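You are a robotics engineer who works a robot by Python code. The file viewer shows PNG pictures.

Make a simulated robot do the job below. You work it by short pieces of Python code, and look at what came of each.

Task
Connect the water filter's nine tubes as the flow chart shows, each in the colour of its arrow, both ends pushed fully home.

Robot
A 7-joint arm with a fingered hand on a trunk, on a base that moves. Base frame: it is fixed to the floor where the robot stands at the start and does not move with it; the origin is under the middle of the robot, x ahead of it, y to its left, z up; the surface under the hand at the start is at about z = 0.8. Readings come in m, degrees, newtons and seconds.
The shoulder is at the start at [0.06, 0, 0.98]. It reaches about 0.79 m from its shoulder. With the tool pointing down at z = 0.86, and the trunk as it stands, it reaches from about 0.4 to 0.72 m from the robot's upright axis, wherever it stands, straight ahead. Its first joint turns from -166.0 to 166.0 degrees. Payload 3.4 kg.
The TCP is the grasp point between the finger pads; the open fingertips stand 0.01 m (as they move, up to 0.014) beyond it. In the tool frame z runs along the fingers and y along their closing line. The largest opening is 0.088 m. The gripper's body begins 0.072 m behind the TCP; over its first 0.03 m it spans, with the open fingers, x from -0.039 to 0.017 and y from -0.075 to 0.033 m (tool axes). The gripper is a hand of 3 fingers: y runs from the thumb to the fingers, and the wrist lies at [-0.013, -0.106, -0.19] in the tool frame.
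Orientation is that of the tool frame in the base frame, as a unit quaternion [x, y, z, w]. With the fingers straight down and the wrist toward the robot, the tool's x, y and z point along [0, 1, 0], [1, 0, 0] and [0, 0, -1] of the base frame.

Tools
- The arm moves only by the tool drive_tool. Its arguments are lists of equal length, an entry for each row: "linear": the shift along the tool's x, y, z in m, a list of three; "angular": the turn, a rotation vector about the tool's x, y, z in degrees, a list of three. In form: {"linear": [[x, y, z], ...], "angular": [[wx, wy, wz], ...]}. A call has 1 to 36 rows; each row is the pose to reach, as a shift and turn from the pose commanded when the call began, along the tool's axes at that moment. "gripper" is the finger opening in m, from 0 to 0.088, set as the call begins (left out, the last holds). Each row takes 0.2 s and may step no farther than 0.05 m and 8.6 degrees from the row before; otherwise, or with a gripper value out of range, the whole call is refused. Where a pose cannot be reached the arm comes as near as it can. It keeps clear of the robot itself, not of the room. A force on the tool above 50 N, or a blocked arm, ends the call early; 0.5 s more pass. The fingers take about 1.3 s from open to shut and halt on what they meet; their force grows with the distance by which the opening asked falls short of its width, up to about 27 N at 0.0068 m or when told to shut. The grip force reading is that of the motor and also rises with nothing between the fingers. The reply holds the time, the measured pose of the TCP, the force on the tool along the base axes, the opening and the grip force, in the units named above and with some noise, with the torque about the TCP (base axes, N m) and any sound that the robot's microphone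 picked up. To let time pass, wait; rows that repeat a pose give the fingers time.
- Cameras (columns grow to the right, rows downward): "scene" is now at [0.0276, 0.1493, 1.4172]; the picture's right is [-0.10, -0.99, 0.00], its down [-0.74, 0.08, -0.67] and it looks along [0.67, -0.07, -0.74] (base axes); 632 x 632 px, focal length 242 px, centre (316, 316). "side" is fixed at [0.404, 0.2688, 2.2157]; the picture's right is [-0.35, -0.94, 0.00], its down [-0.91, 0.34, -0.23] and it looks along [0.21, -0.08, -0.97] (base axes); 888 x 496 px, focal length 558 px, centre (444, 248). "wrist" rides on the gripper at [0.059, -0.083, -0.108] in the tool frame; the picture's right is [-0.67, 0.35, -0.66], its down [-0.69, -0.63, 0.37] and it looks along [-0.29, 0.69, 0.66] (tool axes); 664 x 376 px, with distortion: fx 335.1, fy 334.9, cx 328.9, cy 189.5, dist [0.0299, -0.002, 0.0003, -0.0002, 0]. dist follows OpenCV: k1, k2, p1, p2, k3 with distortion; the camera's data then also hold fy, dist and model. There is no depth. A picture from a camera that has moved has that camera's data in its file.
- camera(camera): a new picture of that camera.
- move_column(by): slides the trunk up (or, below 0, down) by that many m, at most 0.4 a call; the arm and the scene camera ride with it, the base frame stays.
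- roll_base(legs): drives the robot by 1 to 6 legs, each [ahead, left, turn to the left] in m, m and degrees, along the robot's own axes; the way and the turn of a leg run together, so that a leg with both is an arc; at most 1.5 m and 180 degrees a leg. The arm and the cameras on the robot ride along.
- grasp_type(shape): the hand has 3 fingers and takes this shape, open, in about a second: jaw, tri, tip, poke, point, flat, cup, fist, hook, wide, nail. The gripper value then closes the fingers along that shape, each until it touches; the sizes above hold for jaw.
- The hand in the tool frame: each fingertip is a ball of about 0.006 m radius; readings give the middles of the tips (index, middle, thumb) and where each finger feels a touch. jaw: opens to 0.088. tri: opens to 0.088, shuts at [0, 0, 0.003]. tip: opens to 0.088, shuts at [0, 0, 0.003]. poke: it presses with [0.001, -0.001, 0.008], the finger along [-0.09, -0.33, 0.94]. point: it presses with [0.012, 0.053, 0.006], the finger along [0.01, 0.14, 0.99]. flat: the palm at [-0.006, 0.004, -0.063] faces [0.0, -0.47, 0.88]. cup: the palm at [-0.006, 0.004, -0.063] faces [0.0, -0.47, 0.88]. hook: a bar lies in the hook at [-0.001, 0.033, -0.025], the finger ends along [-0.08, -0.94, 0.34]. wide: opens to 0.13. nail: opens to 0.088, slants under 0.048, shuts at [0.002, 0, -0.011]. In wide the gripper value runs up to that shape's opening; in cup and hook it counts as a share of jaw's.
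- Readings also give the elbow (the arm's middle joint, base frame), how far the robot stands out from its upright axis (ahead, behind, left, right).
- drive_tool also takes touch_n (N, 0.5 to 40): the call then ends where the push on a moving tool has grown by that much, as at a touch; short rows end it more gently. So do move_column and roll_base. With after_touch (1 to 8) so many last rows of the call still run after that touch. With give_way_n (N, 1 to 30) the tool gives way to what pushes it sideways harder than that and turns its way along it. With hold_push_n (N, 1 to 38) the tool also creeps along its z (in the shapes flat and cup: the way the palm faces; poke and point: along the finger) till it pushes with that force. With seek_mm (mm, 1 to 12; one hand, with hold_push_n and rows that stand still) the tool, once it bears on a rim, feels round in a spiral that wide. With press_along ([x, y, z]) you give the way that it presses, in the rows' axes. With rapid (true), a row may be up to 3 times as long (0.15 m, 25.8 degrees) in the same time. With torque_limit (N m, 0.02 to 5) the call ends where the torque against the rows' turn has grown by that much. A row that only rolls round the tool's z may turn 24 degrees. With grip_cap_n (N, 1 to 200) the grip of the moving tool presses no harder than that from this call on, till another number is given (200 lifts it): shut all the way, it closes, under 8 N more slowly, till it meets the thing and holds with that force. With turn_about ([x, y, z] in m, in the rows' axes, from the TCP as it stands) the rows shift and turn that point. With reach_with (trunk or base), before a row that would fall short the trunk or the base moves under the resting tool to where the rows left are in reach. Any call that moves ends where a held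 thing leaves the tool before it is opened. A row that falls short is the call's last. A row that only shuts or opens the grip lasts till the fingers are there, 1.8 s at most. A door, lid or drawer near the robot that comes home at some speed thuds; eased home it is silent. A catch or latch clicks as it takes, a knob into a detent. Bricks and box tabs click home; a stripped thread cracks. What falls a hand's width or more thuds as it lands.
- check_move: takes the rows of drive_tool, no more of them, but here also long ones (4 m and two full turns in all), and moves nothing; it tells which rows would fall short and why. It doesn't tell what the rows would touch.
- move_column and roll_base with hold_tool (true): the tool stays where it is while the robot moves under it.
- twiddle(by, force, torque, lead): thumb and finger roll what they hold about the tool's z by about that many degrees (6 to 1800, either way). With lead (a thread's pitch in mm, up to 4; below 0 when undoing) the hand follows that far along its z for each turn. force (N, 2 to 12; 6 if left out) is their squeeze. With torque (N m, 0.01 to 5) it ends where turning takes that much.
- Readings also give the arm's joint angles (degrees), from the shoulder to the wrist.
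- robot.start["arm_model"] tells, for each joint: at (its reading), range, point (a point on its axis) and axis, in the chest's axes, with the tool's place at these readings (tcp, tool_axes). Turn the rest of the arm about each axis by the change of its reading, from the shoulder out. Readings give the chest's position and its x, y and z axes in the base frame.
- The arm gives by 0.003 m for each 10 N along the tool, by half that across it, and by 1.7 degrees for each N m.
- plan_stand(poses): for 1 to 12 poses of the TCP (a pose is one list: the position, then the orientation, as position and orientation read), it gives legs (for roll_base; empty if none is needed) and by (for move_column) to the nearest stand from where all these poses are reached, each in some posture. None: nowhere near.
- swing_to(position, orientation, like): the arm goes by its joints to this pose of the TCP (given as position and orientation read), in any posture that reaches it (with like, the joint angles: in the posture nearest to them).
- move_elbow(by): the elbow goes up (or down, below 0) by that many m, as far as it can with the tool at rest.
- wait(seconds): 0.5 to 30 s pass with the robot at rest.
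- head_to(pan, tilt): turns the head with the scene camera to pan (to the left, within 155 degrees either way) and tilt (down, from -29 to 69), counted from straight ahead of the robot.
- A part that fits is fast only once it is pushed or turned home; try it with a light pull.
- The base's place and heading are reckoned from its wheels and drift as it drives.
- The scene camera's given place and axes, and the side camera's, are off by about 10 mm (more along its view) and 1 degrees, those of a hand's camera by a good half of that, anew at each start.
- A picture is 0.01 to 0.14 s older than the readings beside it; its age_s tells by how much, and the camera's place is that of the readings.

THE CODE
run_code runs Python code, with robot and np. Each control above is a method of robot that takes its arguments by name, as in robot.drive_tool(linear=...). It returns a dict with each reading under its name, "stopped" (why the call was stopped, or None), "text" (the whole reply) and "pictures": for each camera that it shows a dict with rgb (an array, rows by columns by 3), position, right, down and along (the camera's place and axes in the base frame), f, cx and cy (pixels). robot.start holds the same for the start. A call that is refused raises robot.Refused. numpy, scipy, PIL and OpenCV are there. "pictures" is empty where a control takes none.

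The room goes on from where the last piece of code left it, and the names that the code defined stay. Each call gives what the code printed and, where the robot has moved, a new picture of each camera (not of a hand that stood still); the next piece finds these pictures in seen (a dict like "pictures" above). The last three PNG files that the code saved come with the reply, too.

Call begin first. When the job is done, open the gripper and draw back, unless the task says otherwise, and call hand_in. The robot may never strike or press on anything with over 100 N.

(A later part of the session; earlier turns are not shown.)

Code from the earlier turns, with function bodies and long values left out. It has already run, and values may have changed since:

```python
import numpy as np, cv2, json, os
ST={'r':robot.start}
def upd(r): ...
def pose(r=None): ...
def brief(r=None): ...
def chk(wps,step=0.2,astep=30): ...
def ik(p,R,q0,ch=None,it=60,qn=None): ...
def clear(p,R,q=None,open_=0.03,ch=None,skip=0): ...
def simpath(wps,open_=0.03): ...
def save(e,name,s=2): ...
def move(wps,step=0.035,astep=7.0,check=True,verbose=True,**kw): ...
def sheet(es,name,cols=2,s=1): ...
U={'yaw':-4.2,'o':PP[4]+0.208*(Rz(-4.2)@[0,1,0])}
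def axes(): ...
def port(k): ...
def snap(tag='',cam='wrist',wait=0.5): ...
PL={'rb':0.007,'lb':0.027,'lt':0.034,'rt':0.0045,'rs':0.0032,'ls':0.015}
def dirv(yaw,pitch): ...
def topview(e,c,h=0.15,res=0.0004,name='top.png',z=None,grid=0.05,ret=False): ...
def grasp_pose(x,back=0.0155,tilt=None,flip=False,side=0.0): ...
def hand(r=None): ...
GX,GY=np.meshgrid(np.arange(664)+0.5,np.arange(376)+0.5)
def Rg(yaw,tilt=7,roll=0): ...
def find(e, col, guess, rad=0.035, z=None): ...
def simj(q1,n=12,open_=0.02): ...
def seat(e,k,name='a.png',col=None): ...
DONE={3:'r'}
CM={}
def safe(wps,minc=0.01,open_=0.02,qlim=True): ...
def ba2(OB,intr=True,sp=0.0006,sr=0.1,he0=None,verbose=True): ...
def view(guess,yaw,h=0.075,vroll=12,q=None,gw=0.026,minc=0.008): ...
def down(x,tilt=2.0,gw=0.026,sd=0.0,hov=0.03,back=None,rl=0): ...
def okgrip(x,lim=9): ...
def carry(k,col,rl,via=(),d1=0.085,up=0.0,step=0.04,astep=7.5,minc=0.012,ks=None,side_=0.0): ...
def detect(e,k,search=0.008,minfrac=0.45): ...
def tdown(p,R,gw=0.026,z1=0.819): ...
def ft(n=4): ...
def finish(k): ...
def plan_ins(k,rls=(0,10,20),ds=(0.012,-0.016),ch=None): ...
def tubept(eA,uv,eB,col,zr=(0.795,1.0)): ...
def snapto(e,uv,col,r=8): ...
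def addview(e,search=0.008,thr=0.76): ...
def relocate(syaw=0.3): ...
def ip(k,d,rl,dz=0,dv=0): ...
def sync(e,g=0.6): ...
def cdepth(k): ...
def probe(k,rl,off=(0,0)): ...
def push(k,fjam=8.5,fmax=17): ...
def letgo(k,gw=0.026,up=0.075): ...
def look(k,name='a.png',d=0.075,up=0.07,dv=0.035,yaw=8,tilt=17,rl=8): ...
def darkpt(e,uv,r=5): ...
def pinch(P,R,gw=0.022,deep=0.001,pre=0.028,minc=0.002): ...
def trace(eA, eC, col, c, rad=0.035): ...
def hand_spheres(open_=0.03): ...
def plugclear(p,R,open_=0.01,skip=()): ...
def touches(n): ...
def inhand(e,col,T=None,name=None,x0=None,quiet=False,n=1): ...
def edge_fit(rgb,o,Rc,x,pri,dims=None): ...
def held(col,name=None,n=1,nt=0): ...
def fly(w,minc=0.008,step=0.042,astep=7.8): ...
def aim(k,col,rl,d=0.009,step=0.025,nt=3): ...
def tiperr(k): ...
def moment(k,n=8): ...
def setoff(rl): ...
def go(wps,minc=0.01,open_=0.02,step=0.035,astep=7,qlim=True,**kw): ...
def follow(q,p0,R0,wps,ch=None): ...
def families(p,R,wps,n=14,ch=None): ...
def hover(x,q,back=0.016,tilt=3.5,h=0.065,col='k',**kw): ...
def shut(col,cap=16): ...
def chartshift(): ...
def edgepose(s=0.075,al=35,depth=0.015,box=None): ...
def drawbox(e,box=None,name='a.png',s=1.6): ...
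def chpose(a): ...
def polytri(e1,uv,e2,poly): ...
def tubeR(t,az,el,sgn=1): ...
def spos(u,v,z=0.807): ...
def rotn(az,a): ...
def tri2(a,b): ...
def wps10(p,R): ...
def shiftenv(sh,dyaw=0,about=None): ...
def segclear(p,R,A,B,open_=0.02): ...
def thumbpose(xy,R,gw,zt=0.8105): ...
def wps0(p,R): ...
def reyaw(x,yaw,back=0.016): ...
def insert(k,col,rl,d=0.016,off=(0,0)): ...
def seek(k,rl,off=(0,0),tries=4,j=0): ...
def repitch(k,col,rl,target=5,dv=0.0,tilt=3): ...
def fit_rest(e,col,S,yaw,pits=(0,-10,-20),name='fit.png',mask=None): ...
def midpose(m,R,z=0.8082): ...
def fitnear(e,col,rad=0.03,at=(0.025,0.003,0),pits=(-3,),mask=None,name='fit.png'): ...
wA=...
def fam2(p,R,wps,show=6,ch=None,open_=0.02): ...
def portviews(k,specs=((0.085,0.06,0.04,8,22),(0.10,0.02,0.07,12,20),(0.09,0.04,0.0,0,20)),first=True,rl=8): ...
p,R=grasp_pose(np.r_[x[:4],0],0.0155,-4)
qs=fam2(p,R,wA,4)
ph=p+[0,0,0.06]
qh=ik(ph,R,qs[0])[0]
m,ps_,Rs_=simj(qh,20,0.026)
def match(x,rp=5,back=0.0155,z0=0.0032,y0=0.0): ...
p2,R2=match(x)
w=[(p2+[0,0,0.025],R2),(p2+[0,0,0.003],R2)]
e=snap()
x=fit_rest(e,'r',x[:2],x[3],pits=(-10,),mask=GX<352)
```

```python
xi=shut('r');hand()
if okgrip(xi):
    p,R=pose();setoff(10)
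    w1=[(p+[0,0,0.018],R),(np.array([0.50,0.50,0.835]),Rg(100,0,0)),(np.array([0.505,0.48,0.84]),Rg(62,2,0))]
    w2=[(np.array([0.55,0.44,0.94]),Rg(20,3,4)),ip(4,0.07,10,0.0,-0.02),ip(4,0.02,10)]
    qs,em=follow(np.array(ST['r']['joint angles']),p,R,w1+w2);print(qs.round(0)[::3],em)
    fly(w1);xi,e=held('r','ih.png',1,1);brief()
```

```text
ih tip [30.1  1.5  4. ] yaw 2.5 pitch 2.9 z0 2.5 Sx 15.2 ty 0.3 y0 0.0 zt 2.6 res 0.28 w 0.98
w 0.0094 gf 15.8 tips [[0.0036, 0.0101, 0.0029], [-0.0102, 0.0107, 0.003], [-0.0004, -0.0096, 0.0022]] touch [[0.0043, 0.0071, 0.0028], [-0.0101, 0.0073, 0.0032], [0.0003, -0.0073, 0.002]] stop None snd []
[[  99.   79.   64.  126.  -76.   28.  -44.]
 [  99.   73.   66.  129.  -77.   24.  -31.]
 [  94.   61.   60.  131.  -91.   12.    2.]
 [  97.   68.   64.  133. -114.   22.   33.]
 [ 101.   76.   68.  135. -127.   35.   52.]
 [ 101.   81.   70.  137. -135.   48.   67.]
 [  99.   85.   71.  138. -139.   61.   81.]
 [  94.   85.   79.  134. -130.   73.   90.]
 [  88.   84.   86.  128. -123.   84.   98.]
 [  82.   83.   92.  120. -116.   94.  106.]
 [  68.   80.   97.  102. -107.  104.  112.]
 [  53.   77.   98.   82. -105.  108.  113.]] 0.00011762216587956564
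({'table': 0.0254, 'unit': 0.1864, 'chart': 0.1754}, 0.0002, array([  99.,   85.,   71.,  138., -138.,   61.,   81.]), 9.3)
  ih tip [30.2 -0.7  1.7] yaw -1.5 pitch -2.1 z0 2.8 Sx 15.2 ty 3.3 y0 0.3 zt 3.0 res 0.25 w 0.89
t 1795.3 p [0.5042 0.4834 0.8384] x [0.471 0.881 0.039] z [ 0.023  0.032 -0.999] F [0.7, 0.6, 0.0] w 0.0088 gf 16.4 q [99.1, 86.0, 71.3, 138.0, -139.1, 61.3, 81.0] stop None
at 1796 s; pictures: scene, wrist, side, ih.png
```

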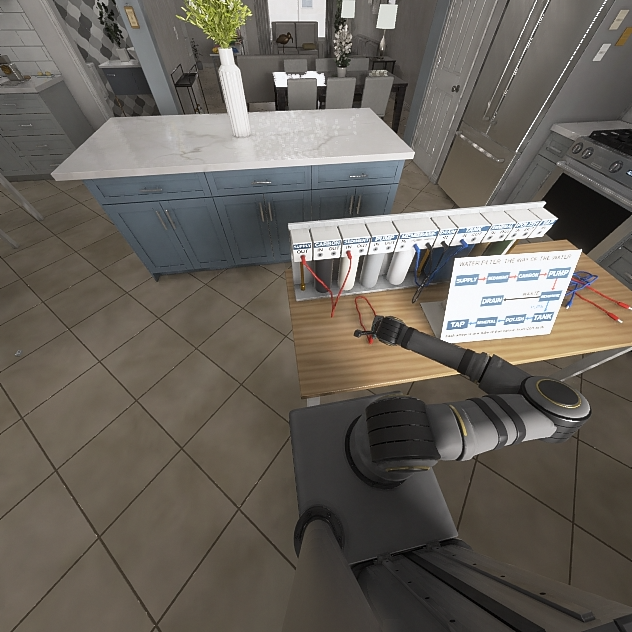

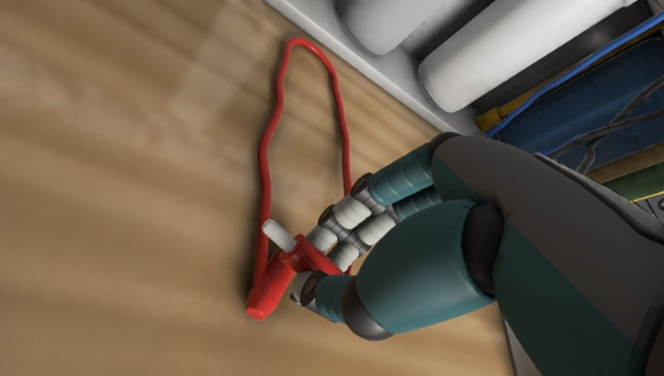

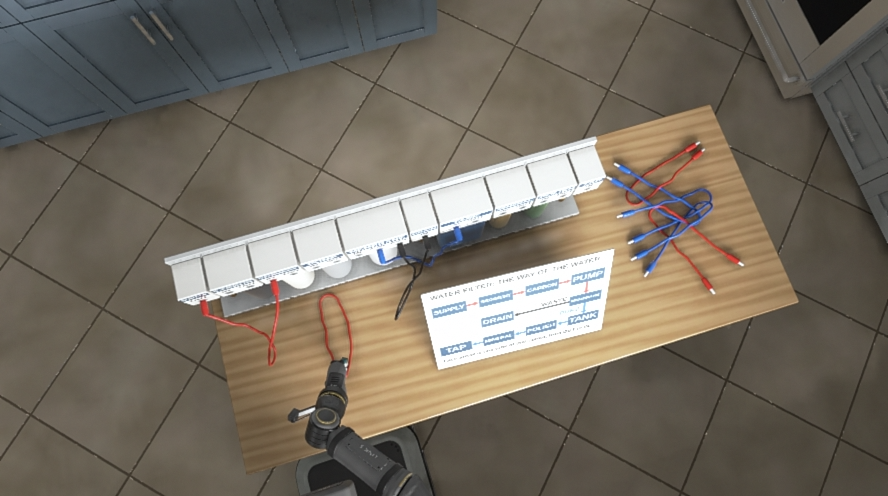

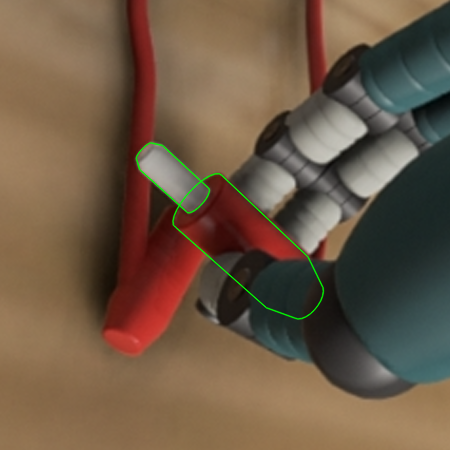

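```python
w2=[(np.array([0.55,0.44,0.94]),Rg(20,3,4)),ip(4,0.07,10,0.0,-0.02),ip(4,0.02,10)]
print(chk(w2+[ip(4,-0.021,10)])[:200])
fly(w2);xi,e=held('r','ih.png',1,1);CM['c']=e['tp'];brief()
```

```text
every row is in reach
fingertips at the last pose, as now bent (base frame): [[0.723, 0.471, 1.02], [0.709, 0.471, 1.02], [0.719, 0.49, 1.025]]
({'table': 0.0457, 'unit': 0.0353, 'chart': 0.1485}, 0.0002, array([  37.,   76.,   92.,   57., -105.,  111.,  106.]), 2.0)
  ih tip [30.  -0.7  1.9] yaw -2.0 pitch -0.9 z0 2.3 Sx 15.1 ty -2.0 y0 0.6 zt 3.0 res 0.26 w 0.91
t 1804.4 p [0.6783 0.481  1.0249] x [ 0.997 -0.069 -0.042] z [-0.03   0.173 -0.985] F [-0.1, 0.3, -0.1] w 0.0088 gf 16.4 q [36.4, 66.2, 75.6, 57.1, -87.8, 102.4, 106.0] stop None
at 1804 s; pictures: scene, wrist, side, ih.png
```

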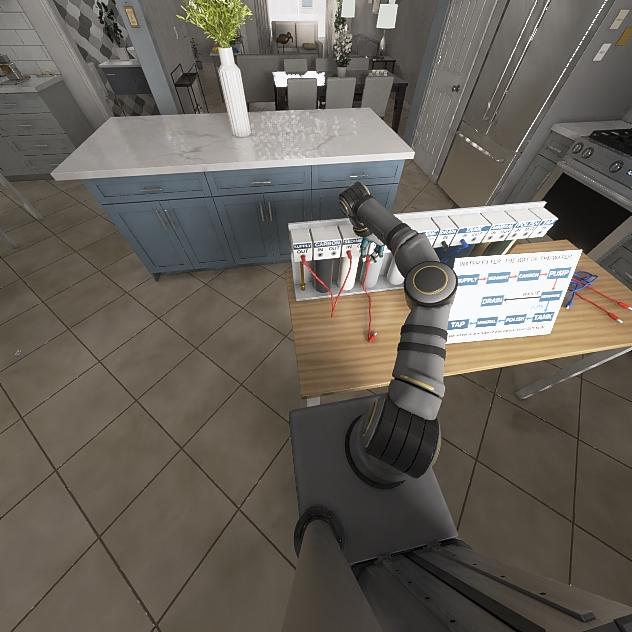

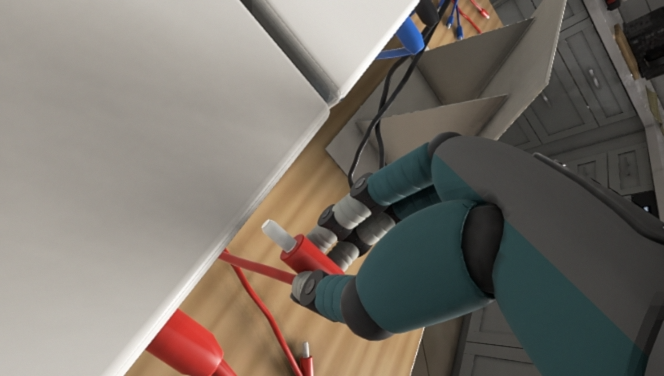

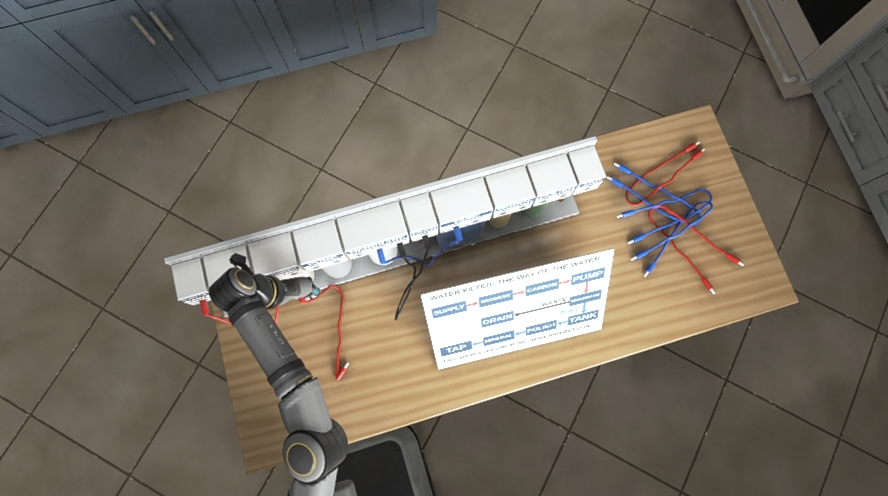

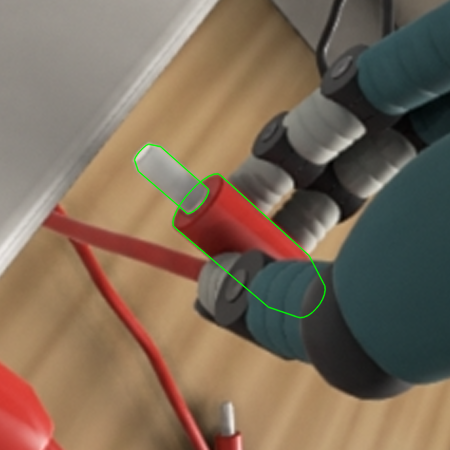

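```python
r_=insert(4,'r',10,d=0.016,off=(0,0));print(r_)
```

```text
ih tip [30.1 -0.9  1.7] yaw -2.5 pitch -1.1 z0 2.3 Sx 15.1 ty -4.4 y0 0.6 zt 3.1 res 0.24 w 0.91
  sync [ 0.5 -0.4  0.4]
  clear at home {'table': 0.2188, 'unit': 0.0011, 'chart': 0.221} every row is in reach
felt tip [4.  1.3 3.2] F [-1.2 -0.7 -0.6] gf 16.0 heard None tx [5.1, -9.6, -0.2] 
 on tip [ 4.8 -0.   5. ] F [-1.9  0.5 -0.8] gf 15.7 heard None tx [5.2, -9.5, -1.3] 
  depth 5.2 F -1.9
  try 0 off [0. 0.] err [0.1 2.4] depth 4.4 / 5.1 F 2.3
True [0. 0.]
 tip [5.2 0.6 3.1] F [-4.3 -0.5 -0.6] gf 15.8 heard None tx [5.1, -9.9, -1.3] 
 tip [ 6.8 -1.1  2.2] F [-5.  -0.9 -1.3] gf 16.1 heard None tx [4.6, -8.9, -0.9] 
 tip [ 9.9 -0.9  2.5] F [-5.1  0.1 -1.3] gf 15.9 heard None tx [5.1, -8.6, 0.1] 
 tip [11.8 -1.1  2.8] F [-6.6  0.3 -0.4] gf 16.6 heard None tx [5.0, -8.7, -1.6] 
 tip [11.4 -0.1  1.2] F [-8.6 -0.5 -1. ] gf 16.2 heard None tx [5.6, -9.0, -0.4] 
 tip [12. -1.  2.] F [-11.5  -0.5  -1.2] gf 15.3 heard None tx [5.6, -7.8, -0.9] 
 tip [12.6  0.   1.3] F [-12.5   0.1  -0.4] gf 16.2 heard None tx [5.3, -8.7, -1.0] 
 tip [12.4 -0.2  1.7] F [-13.5   1.    0.4] gf 16.1 heard None tx [5.0, -10.9, -1.4] 
 tip [15.8 -0.2  1.3] F [-11.4   0.6  -0. ] gf 16.3 heard snap tx [5.1, -11.2, -1.0] 
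snap
more tip [16.6 -0.1  2.3] F [-14.7  -0.3  -0.7] gf 16.2 heard None tx [3.7, -10.5, -0.2] 
pull tip [13.6  0.   0.2] F [5.6 0.2 1.9] gf 15.5 heard None tx [4.6, -9.9, 0.0] 
done
at 1830 s; pictures: scene, wrist, side, ih.png
```

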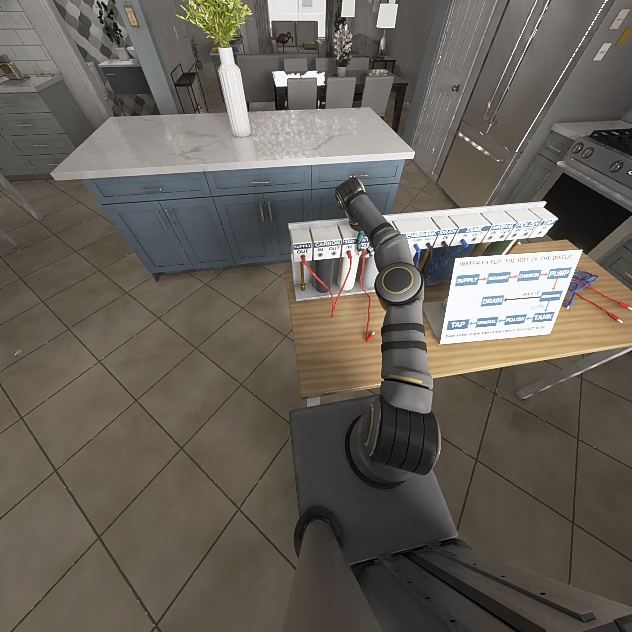

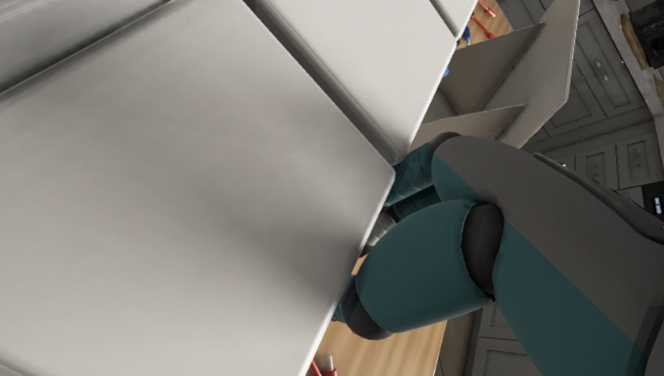

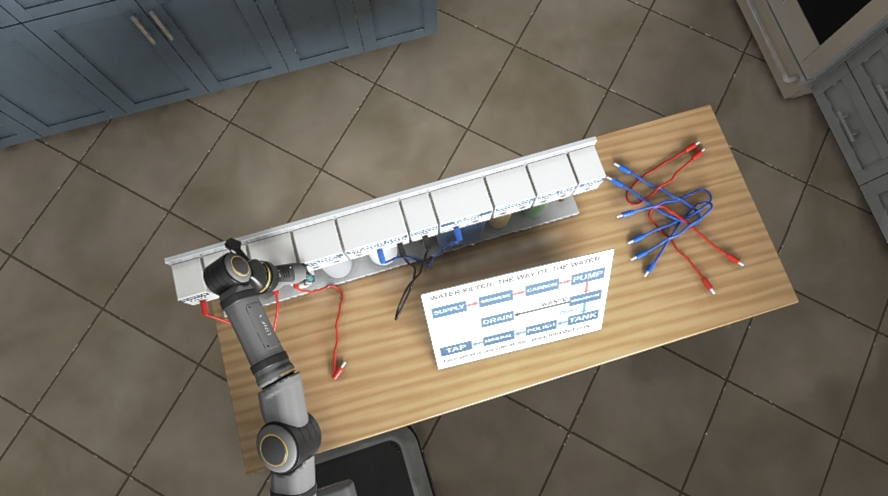

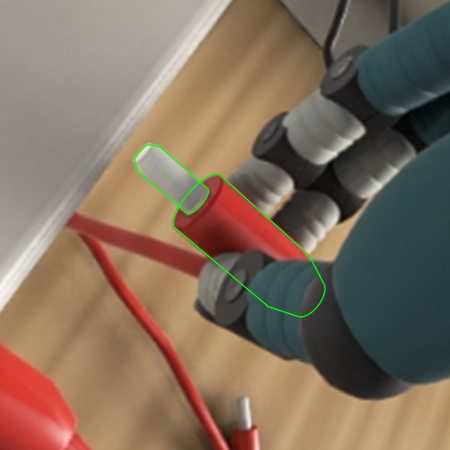

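```python
letgo(4,gw=0.022);print(DONE)
N,V,Z=axes();go((port(4)-N*0.085+Z*0.07+V*0.02,Rg(U['yaw']+8,17,8)),minc=0.006,qlim=False);e=snap('insp',wait=0.8);seat(e,4,'a.png');print(addview(e));brief()
w=[(np.array([0.56,0.46,1.04]),Rg(10,8,0)),(np.array([0.52,0.45,0.92]),Rg(10,5,0))];print(simpath(w,0.026));go(w,qlim=False);e=snap();brief();topview(e,[0.58,0.47],0.15,0.0004)
```

```text
{3: 'r', 8: 'b', 11: 'b', 9: 'k', 10: 'k', 0: 'r', 4: 'r'}
[2, 5, 6, 7]
t 1843.0 p [0.6427 0.5054 1.0886] x [0.956 0.037 0.291] z [ 0.282  0.157 -0.947] F [0.6, 0.6, -0.7] w 0.0215 gf 0.1 q [62.0, 50.0, 88.7, 93.9, -82.9, 85.8, 122.2] stop None
({'table': 0.1142, 'unit': 0.0872, 'chart': 0.1553}, 0.0, array([  78.,   53.,   76.,  127., -102.,   75.,  132.]), 19.5)
t 1847.4 p [0.5203 0.4534 0.9181] x [0.981 0.175 0.088] z [ 0.087  0.018 -0.996] F [0.5, -0.3, -0.8] w 0.0215 gf 0.1 q [78.2, 54.3, 76.4, 127.6, -102.2, 76.5, 131.7] stop None
at 1848 s; pictures: scene, wrist, side, a.png, top.png
```

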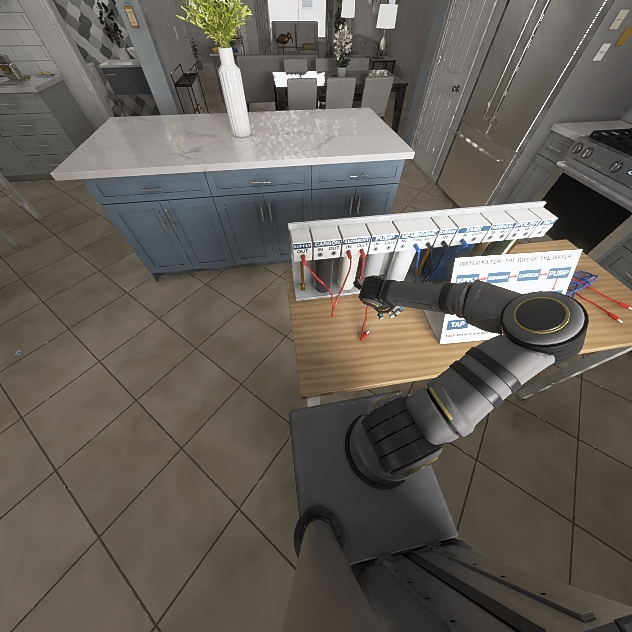

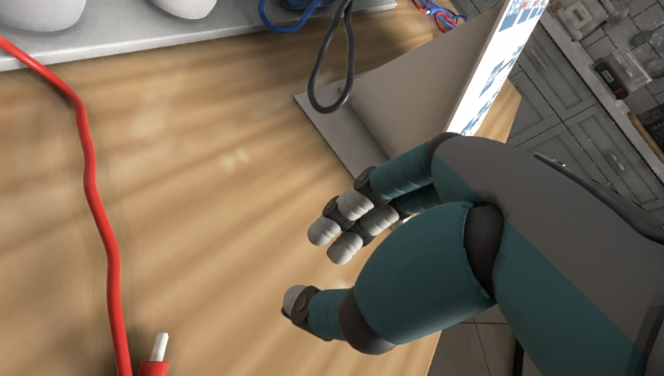

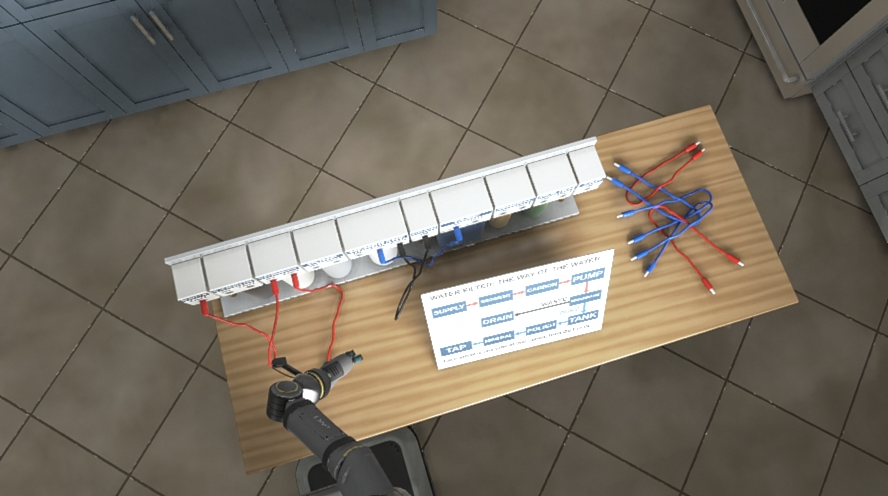

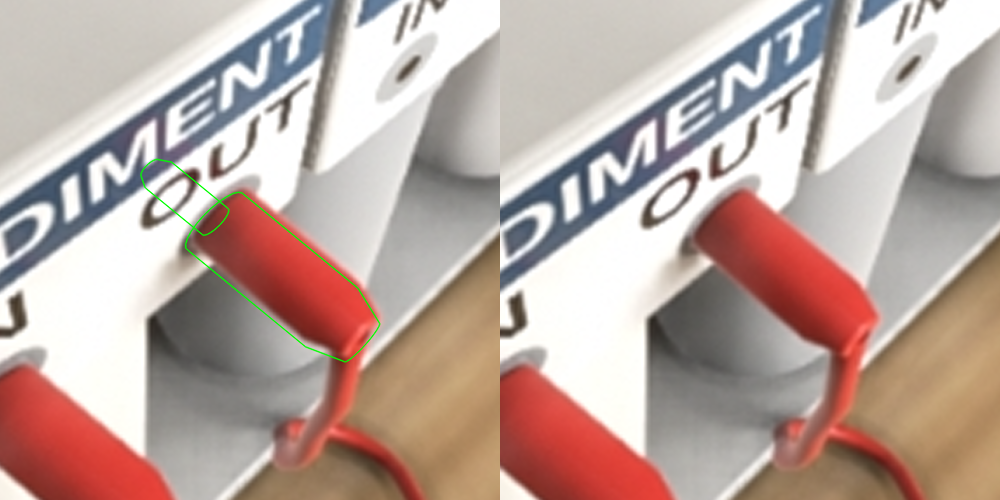

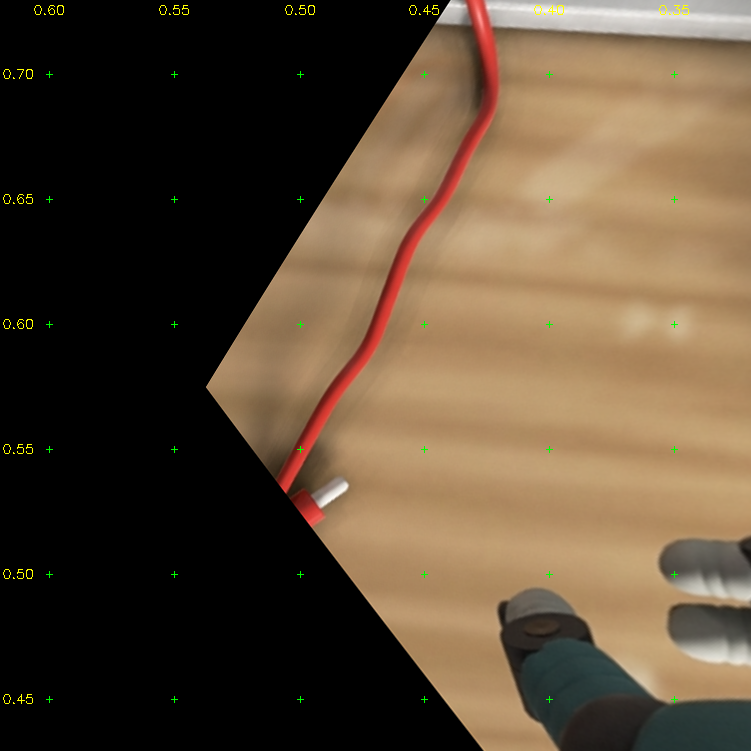

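```python
e0=e
w=[(np.array([0.52,0.49,0.88]),Rg(45,5,0))];print(simpath(w,0.026));go(w,qlim=False)
r=upd(robot.grasp_type(shape='poke'));hand();e=snap();brief();save(e,'a.png',2);topview(e,[0.54,0.50],0.1,0.0003)
b=find(e,'r',[0.53,0.495],rad=0.02);print(b);x=fit_rest(e,'r',b[1:3],b[3],pits=(-3,-15))
```

```text
({'table': 0.0742, 'unit': 0.1631, 'chart': 0.163}, 0.0, array([  85.,   56.,   72.,  138., -123.,   56.,  115.]), 9.4)
w 0.0001 gf 0.2 tips [[0.002, -0.0012, 0.0021], [-0.0072, -0.0027, -0.0345], [0.0125, 0.0043, -0.0306]] touch None stop None snd []
t 1855.9 p [0.5226 0.4894 0.8796] x [0.701 0.709 0.083] z [ 0.057  0.061 -0.997] F [0.2, -0.7, 0.7] w 0.0001 gf 0.1 q [83.8, 56.0, 71.1, 136.8, -122.7, 55.7, 114.5] stop None
(1.6623358726501465, np.float64(0.535), np.float64(0.502), -54)
  [  0.5339   0.5039   0.8076 -56.1866  -3.5531] -> [  0.534    0.5036   0.8072 -55.1725   0.5107] res 0.24 w 0.85 c 19.6 low 0.1
  [  0.5339   0.504    0.8077 -56.2586  -4.4355] -> [  0.534    0.5036   0.8072 -55.1697   0.5105] res 0.24 w 0.85 c 19.6 low 0.1
in hand S [12.8 -2.1 74.3] yaw 100.4 pitch -1.4
at 1857 s; pictures: scene, wrist, side, a.png, top.png, fit.png
```

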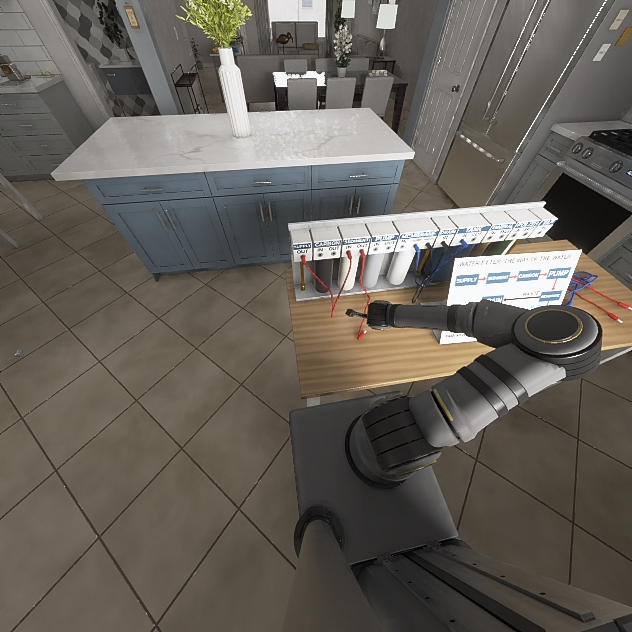

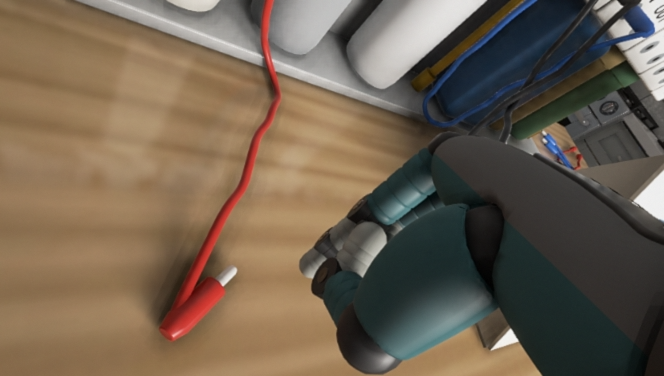

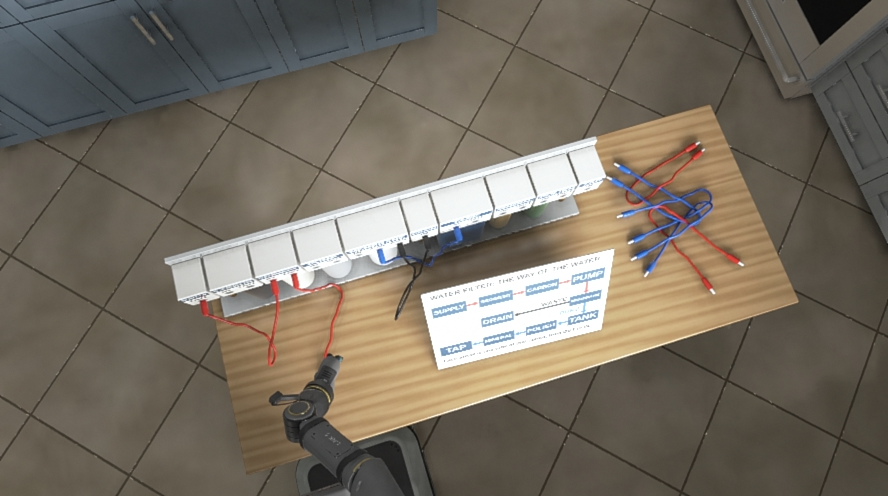

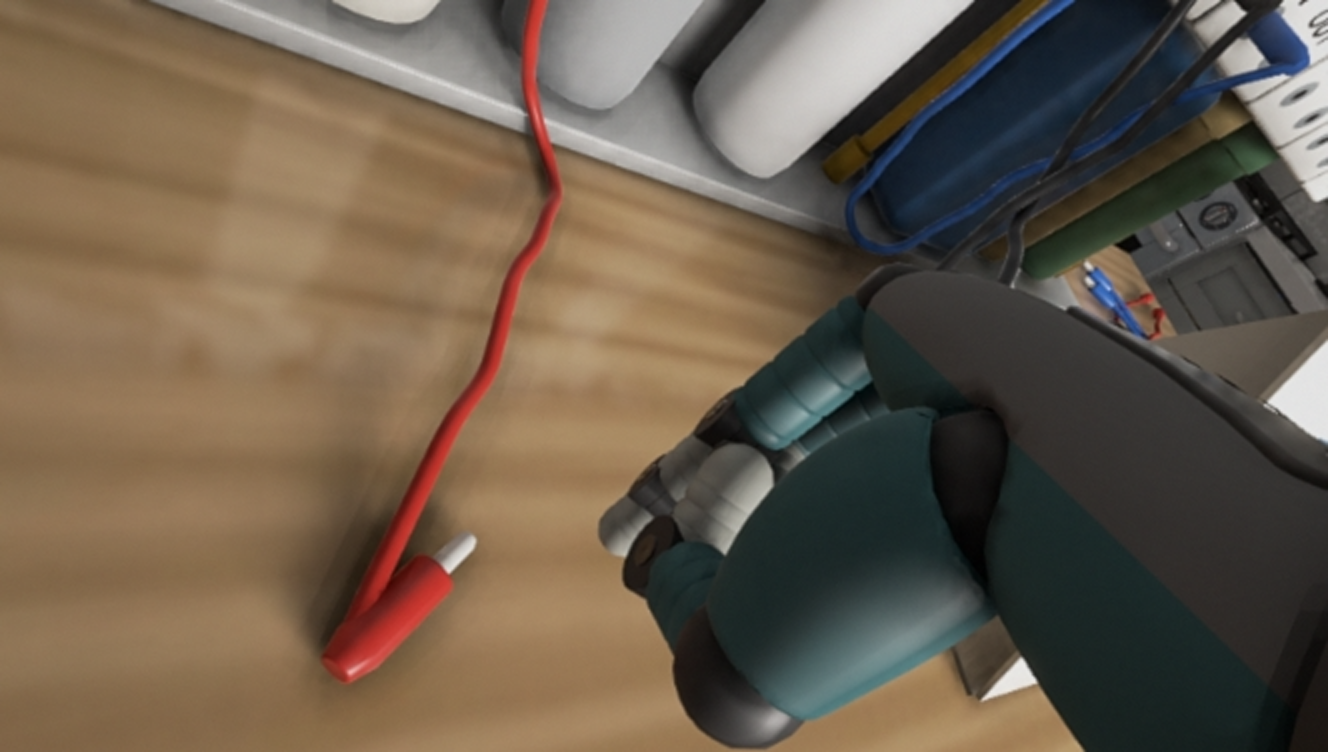

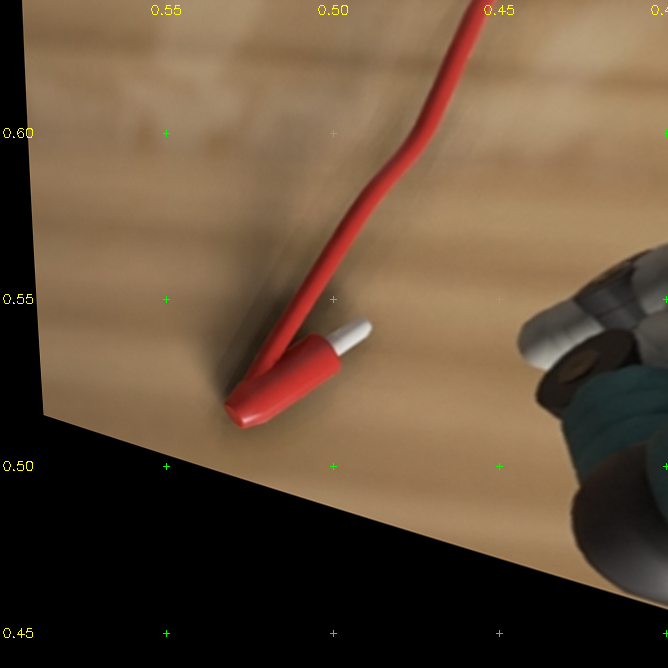

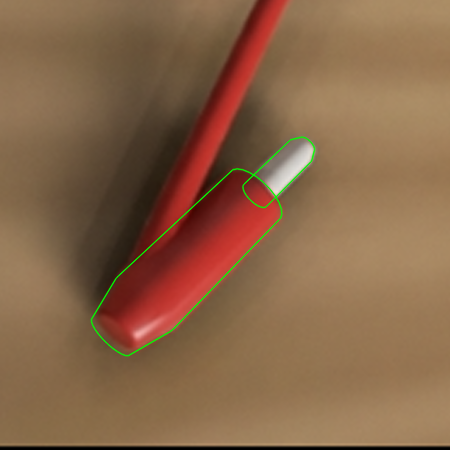

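```python
def pokep(xy,R,z=0.8082):
    t=R@np.array([0.002,-0.0012,0.0021]);return np.r_[xy[0]-t[0],xy[1]-t[1],z-t[2]],R
def tailof(x): return x[:3]-dirv(x[3],x[4])*PL['lt']
def arc(c,r,a0_,a1_,R,da=12,z=0.8082):
    n=max(1,int(np.ceil(abs(a1_-a0_)/da)));return [pokep(c[:2]+r*dirv(a,0)[:2],R,z) for a in np.linspace(a0_,a1_,n+1)]
R2=Rg(45,0,0);tl=tailof(x)+[0,0.001,0]
s_=tl[:2]+0.047*dirv(-42,0)[:2]
move([pokep(s_,R2,0.83)],verbose=False);move([pokep(s_,R2)],step=0.006,verbose=False,touch_n=3);hand();e1=snap()
move(arc(tl,0.042,-52,-110,R2),step=0.01,verbose=False,touch_n=4);e=snap();hand();sheet([e1,e],'a.png',2)
b=find(e,'r',tl[:2]+0.034*dirv(-120,0)[:2],rad=0.02);print(b);x=fit_rest(e,'r',b[1:3],b[3],pits=(-3,));print(tailof(x))
```

```text
w 0.0001 gf 0.0 tips [[0.0015, 0.0004, 0.0029], [-0.0071, -0.0029, -0.0397], [0.0053, -0.0025, -0.0337]] touch None stop None snd []
w 0.0001 gf 0.1 tips [[0.0015, 0.0004, 0.0029], [-0.0071, -0.0029, -0.0397], [0.0053, -0.0025, -0.0337]] touch None stop None snd []
(1.6038204431533813, np.float64(0.5101162288538807), np.float64(0.5095466490818827), -114)
  [   0.5101    0.5122    0.809  -118.6863   11.6367] -> [   0.5109    0.5124    0.8083 -114.732     2.9048] res 0.30 w 0.96 c 17.4 low 0.1
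in hand S [21.8 -8.7  1. ] yaw 160.0 pitch -2.7
[0.5251 0.5432 0.8065]
at 1866 s; pictures: scene, wrist, side, a.png, fit.png
```

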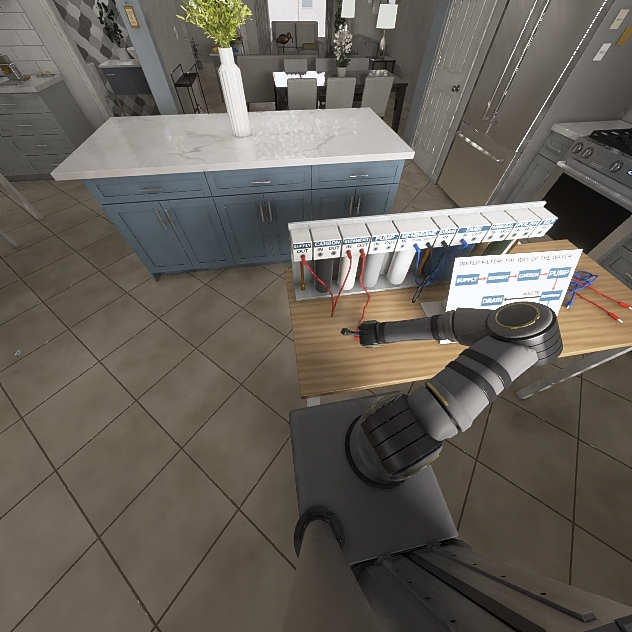

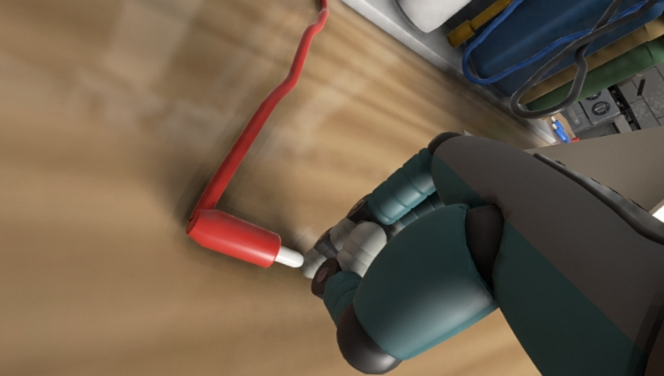

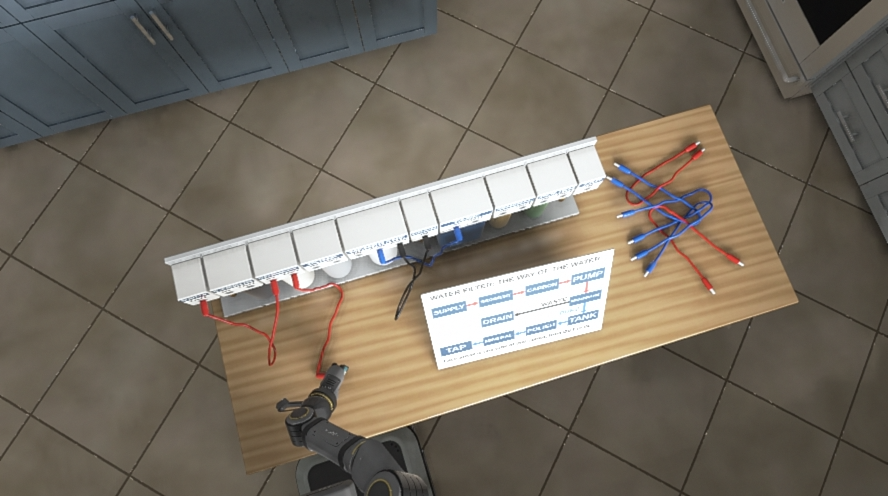

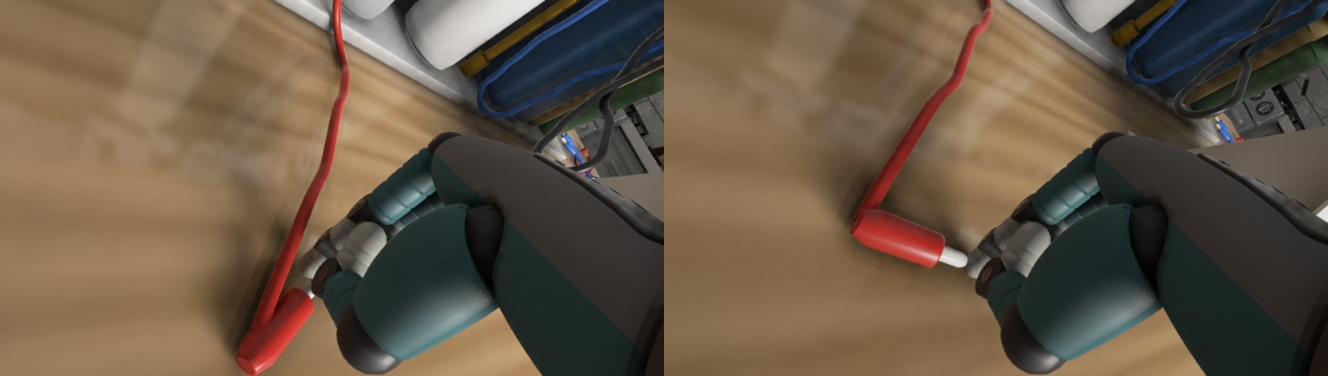

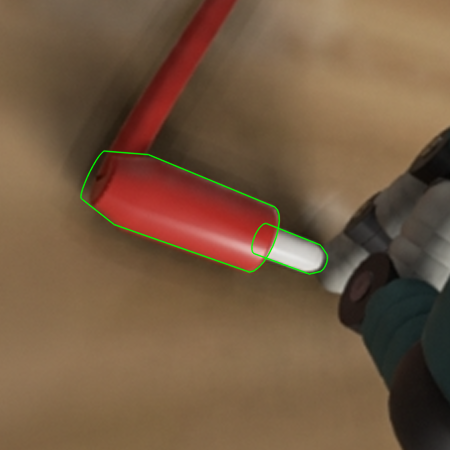

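```python
p,R=pose();R2=Rg(80,0,0)
w=[(p+[0,0,0.03],R),pokep((0.553,0.552),R2,0.84),pokep((0.553,0.552),R2,0.8085)];print(simpath(w,0.01))
move(w[:2],verbose=False);e1=snap();move(w[2:],step=0.008,verbose=False,touch_n=3);hand()
w=[pokep((0.535,0.51),R2,0.8085),pokep((0.522,0.465),R2,0.8085)];print(simpath(w,0.01))
move(w,step=0.008,verbose=True);e=snap();sheet([e1,e],'a.png',2)
b=find(e,'r',[0.48,0.48],rad=0.04);print(b);x=fit_rest(e,'r',b[1:3],b[3],pits=(-3,));print(tailof(x))
```

```text
({'table': 0.0056, 'unit': 0.1394, 'chart': 0.1988}, 0.0, array([  70.,   64.,   57.,  129., -141.,   40.,   98.]), 9.3)
w 0.0001 gf 0.0 tips [[0.0015, 0.0004, 0.0029], [-0.0071, -0.0029, -0.0397], [0.0053, -0.0025, -0.0337]] touch None stop None snd []
({'table': 0.0051, 'unit': 0.1473, 'chart': 0.1726}, 0.0, array([  83.,   60.,   53.,  128., -144.,   26.,   92.]), 16.8)
t 1873.7 p [0.5223 0.4635 0.8108] x [ 0.173  0.985 -0.001] z [ 0.001 -0.002 -1.   ] F [-0.5, 0.3, 0.8] w 0.0001 gf 0.0 q [83.2, 60.1, 53.1, 128.2, -144.2, 26.7, 90.9] stop None
(1.2225234508514404, np.float64(0.516), np.float64(0.46349999999999997), 12)
  [ 0.5119  0.4617  0.8061 26.1343  9.3105] -> [ 0.5106  0.4628  0.8087 28.9455  4.2026] res 0.70 w 0.54 c 60.3 low -0.0
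in hand S [ -2.6 -11.3   1.9] yaw 51.1 pitch -4.1
[0.4809 0.4464 0.8062]
at 1874 s; pictures: scene, wrist, side, a.png, fit.png
```

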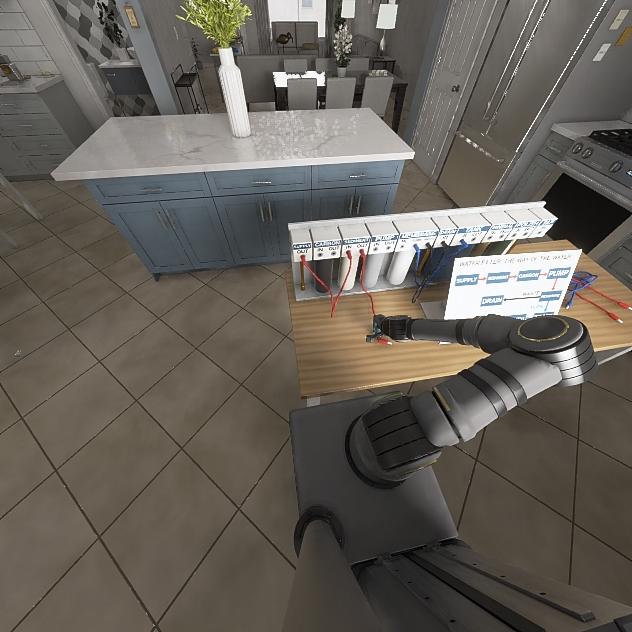

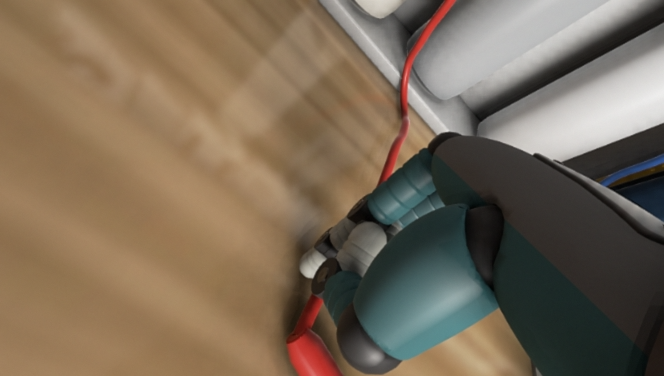

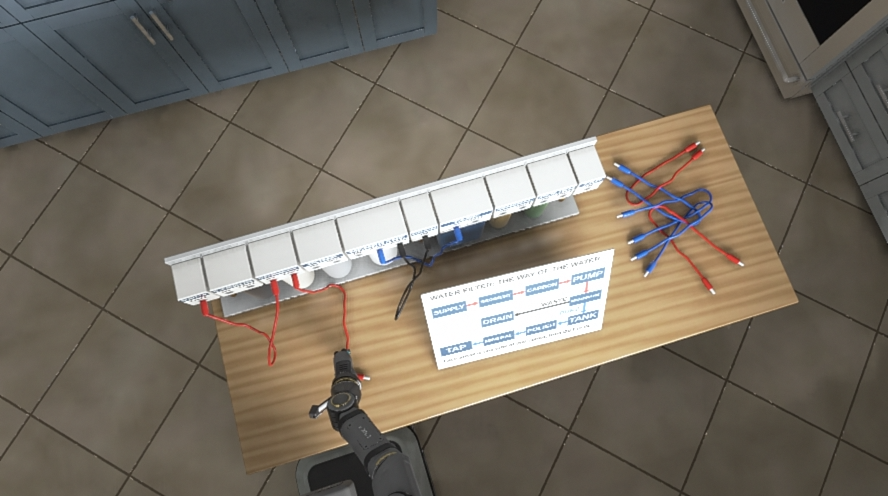

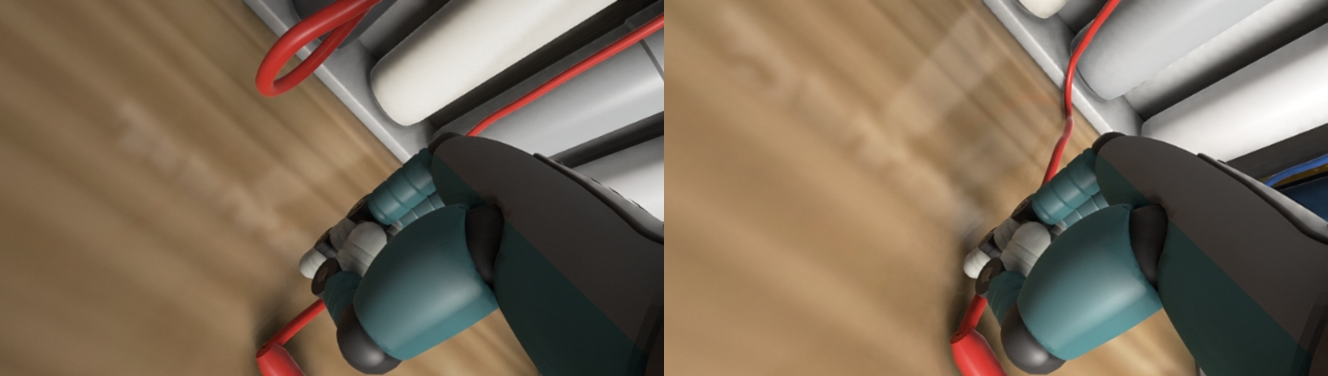

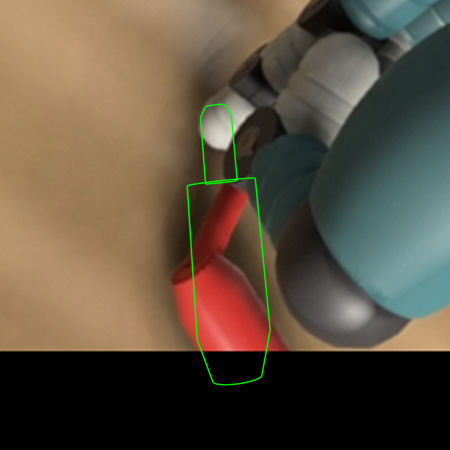

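```python
p,R=pose();R2=Rg(100,0,0)
w=[(p+[0,0.004,0.035],R),(np.array([0.495,0.42,0.865]),R2)];print(simpath(w,0.01))
move(w,verbose=True);e=snap()
b=find(e,'r',[0.475,0.435],rad=0.04);print(b);x=fit_rest(e,'r',b[1:3],b[3],pits=(-3,));print(tailof(x))
```

```text
({'table': 0.0233, 'unit': 0.1663, 'chart': 0.1336}, 0.0, array([  85.,   40.,   45.,  124., -141.,  -10.,   78.]), 15.5)
t 1875.8 p [0.4967 0.4202 0.8661] x [-0.173  0.985  0.003] z [-0.     0.003 -1.   ] F [-0.6, -0.4, 0.1] w 0.0001 gf 0.0 q [83.7, 39.3, 43.5, 123.7, -138.2, -10.5, 75.9] stop None
(1.8811687231063843, np.float64(0.4785), np.float64(0.434), -120)
  [   0.4783    0.4338    0.8072 -118.8766   -0.091 ] -> [   0.4786    0.4337    0.8067 -118.6157   -0.4656] res 0.38 w 0.98 c 22.8 low -0.1
in hand S [ 16.9 -15.6  59.3] yaw -141.5 pitch 0.3
[0.4949 0.4635 0.8069]
at 1876 s; pictures: scene, wrist, side, fit.png
```

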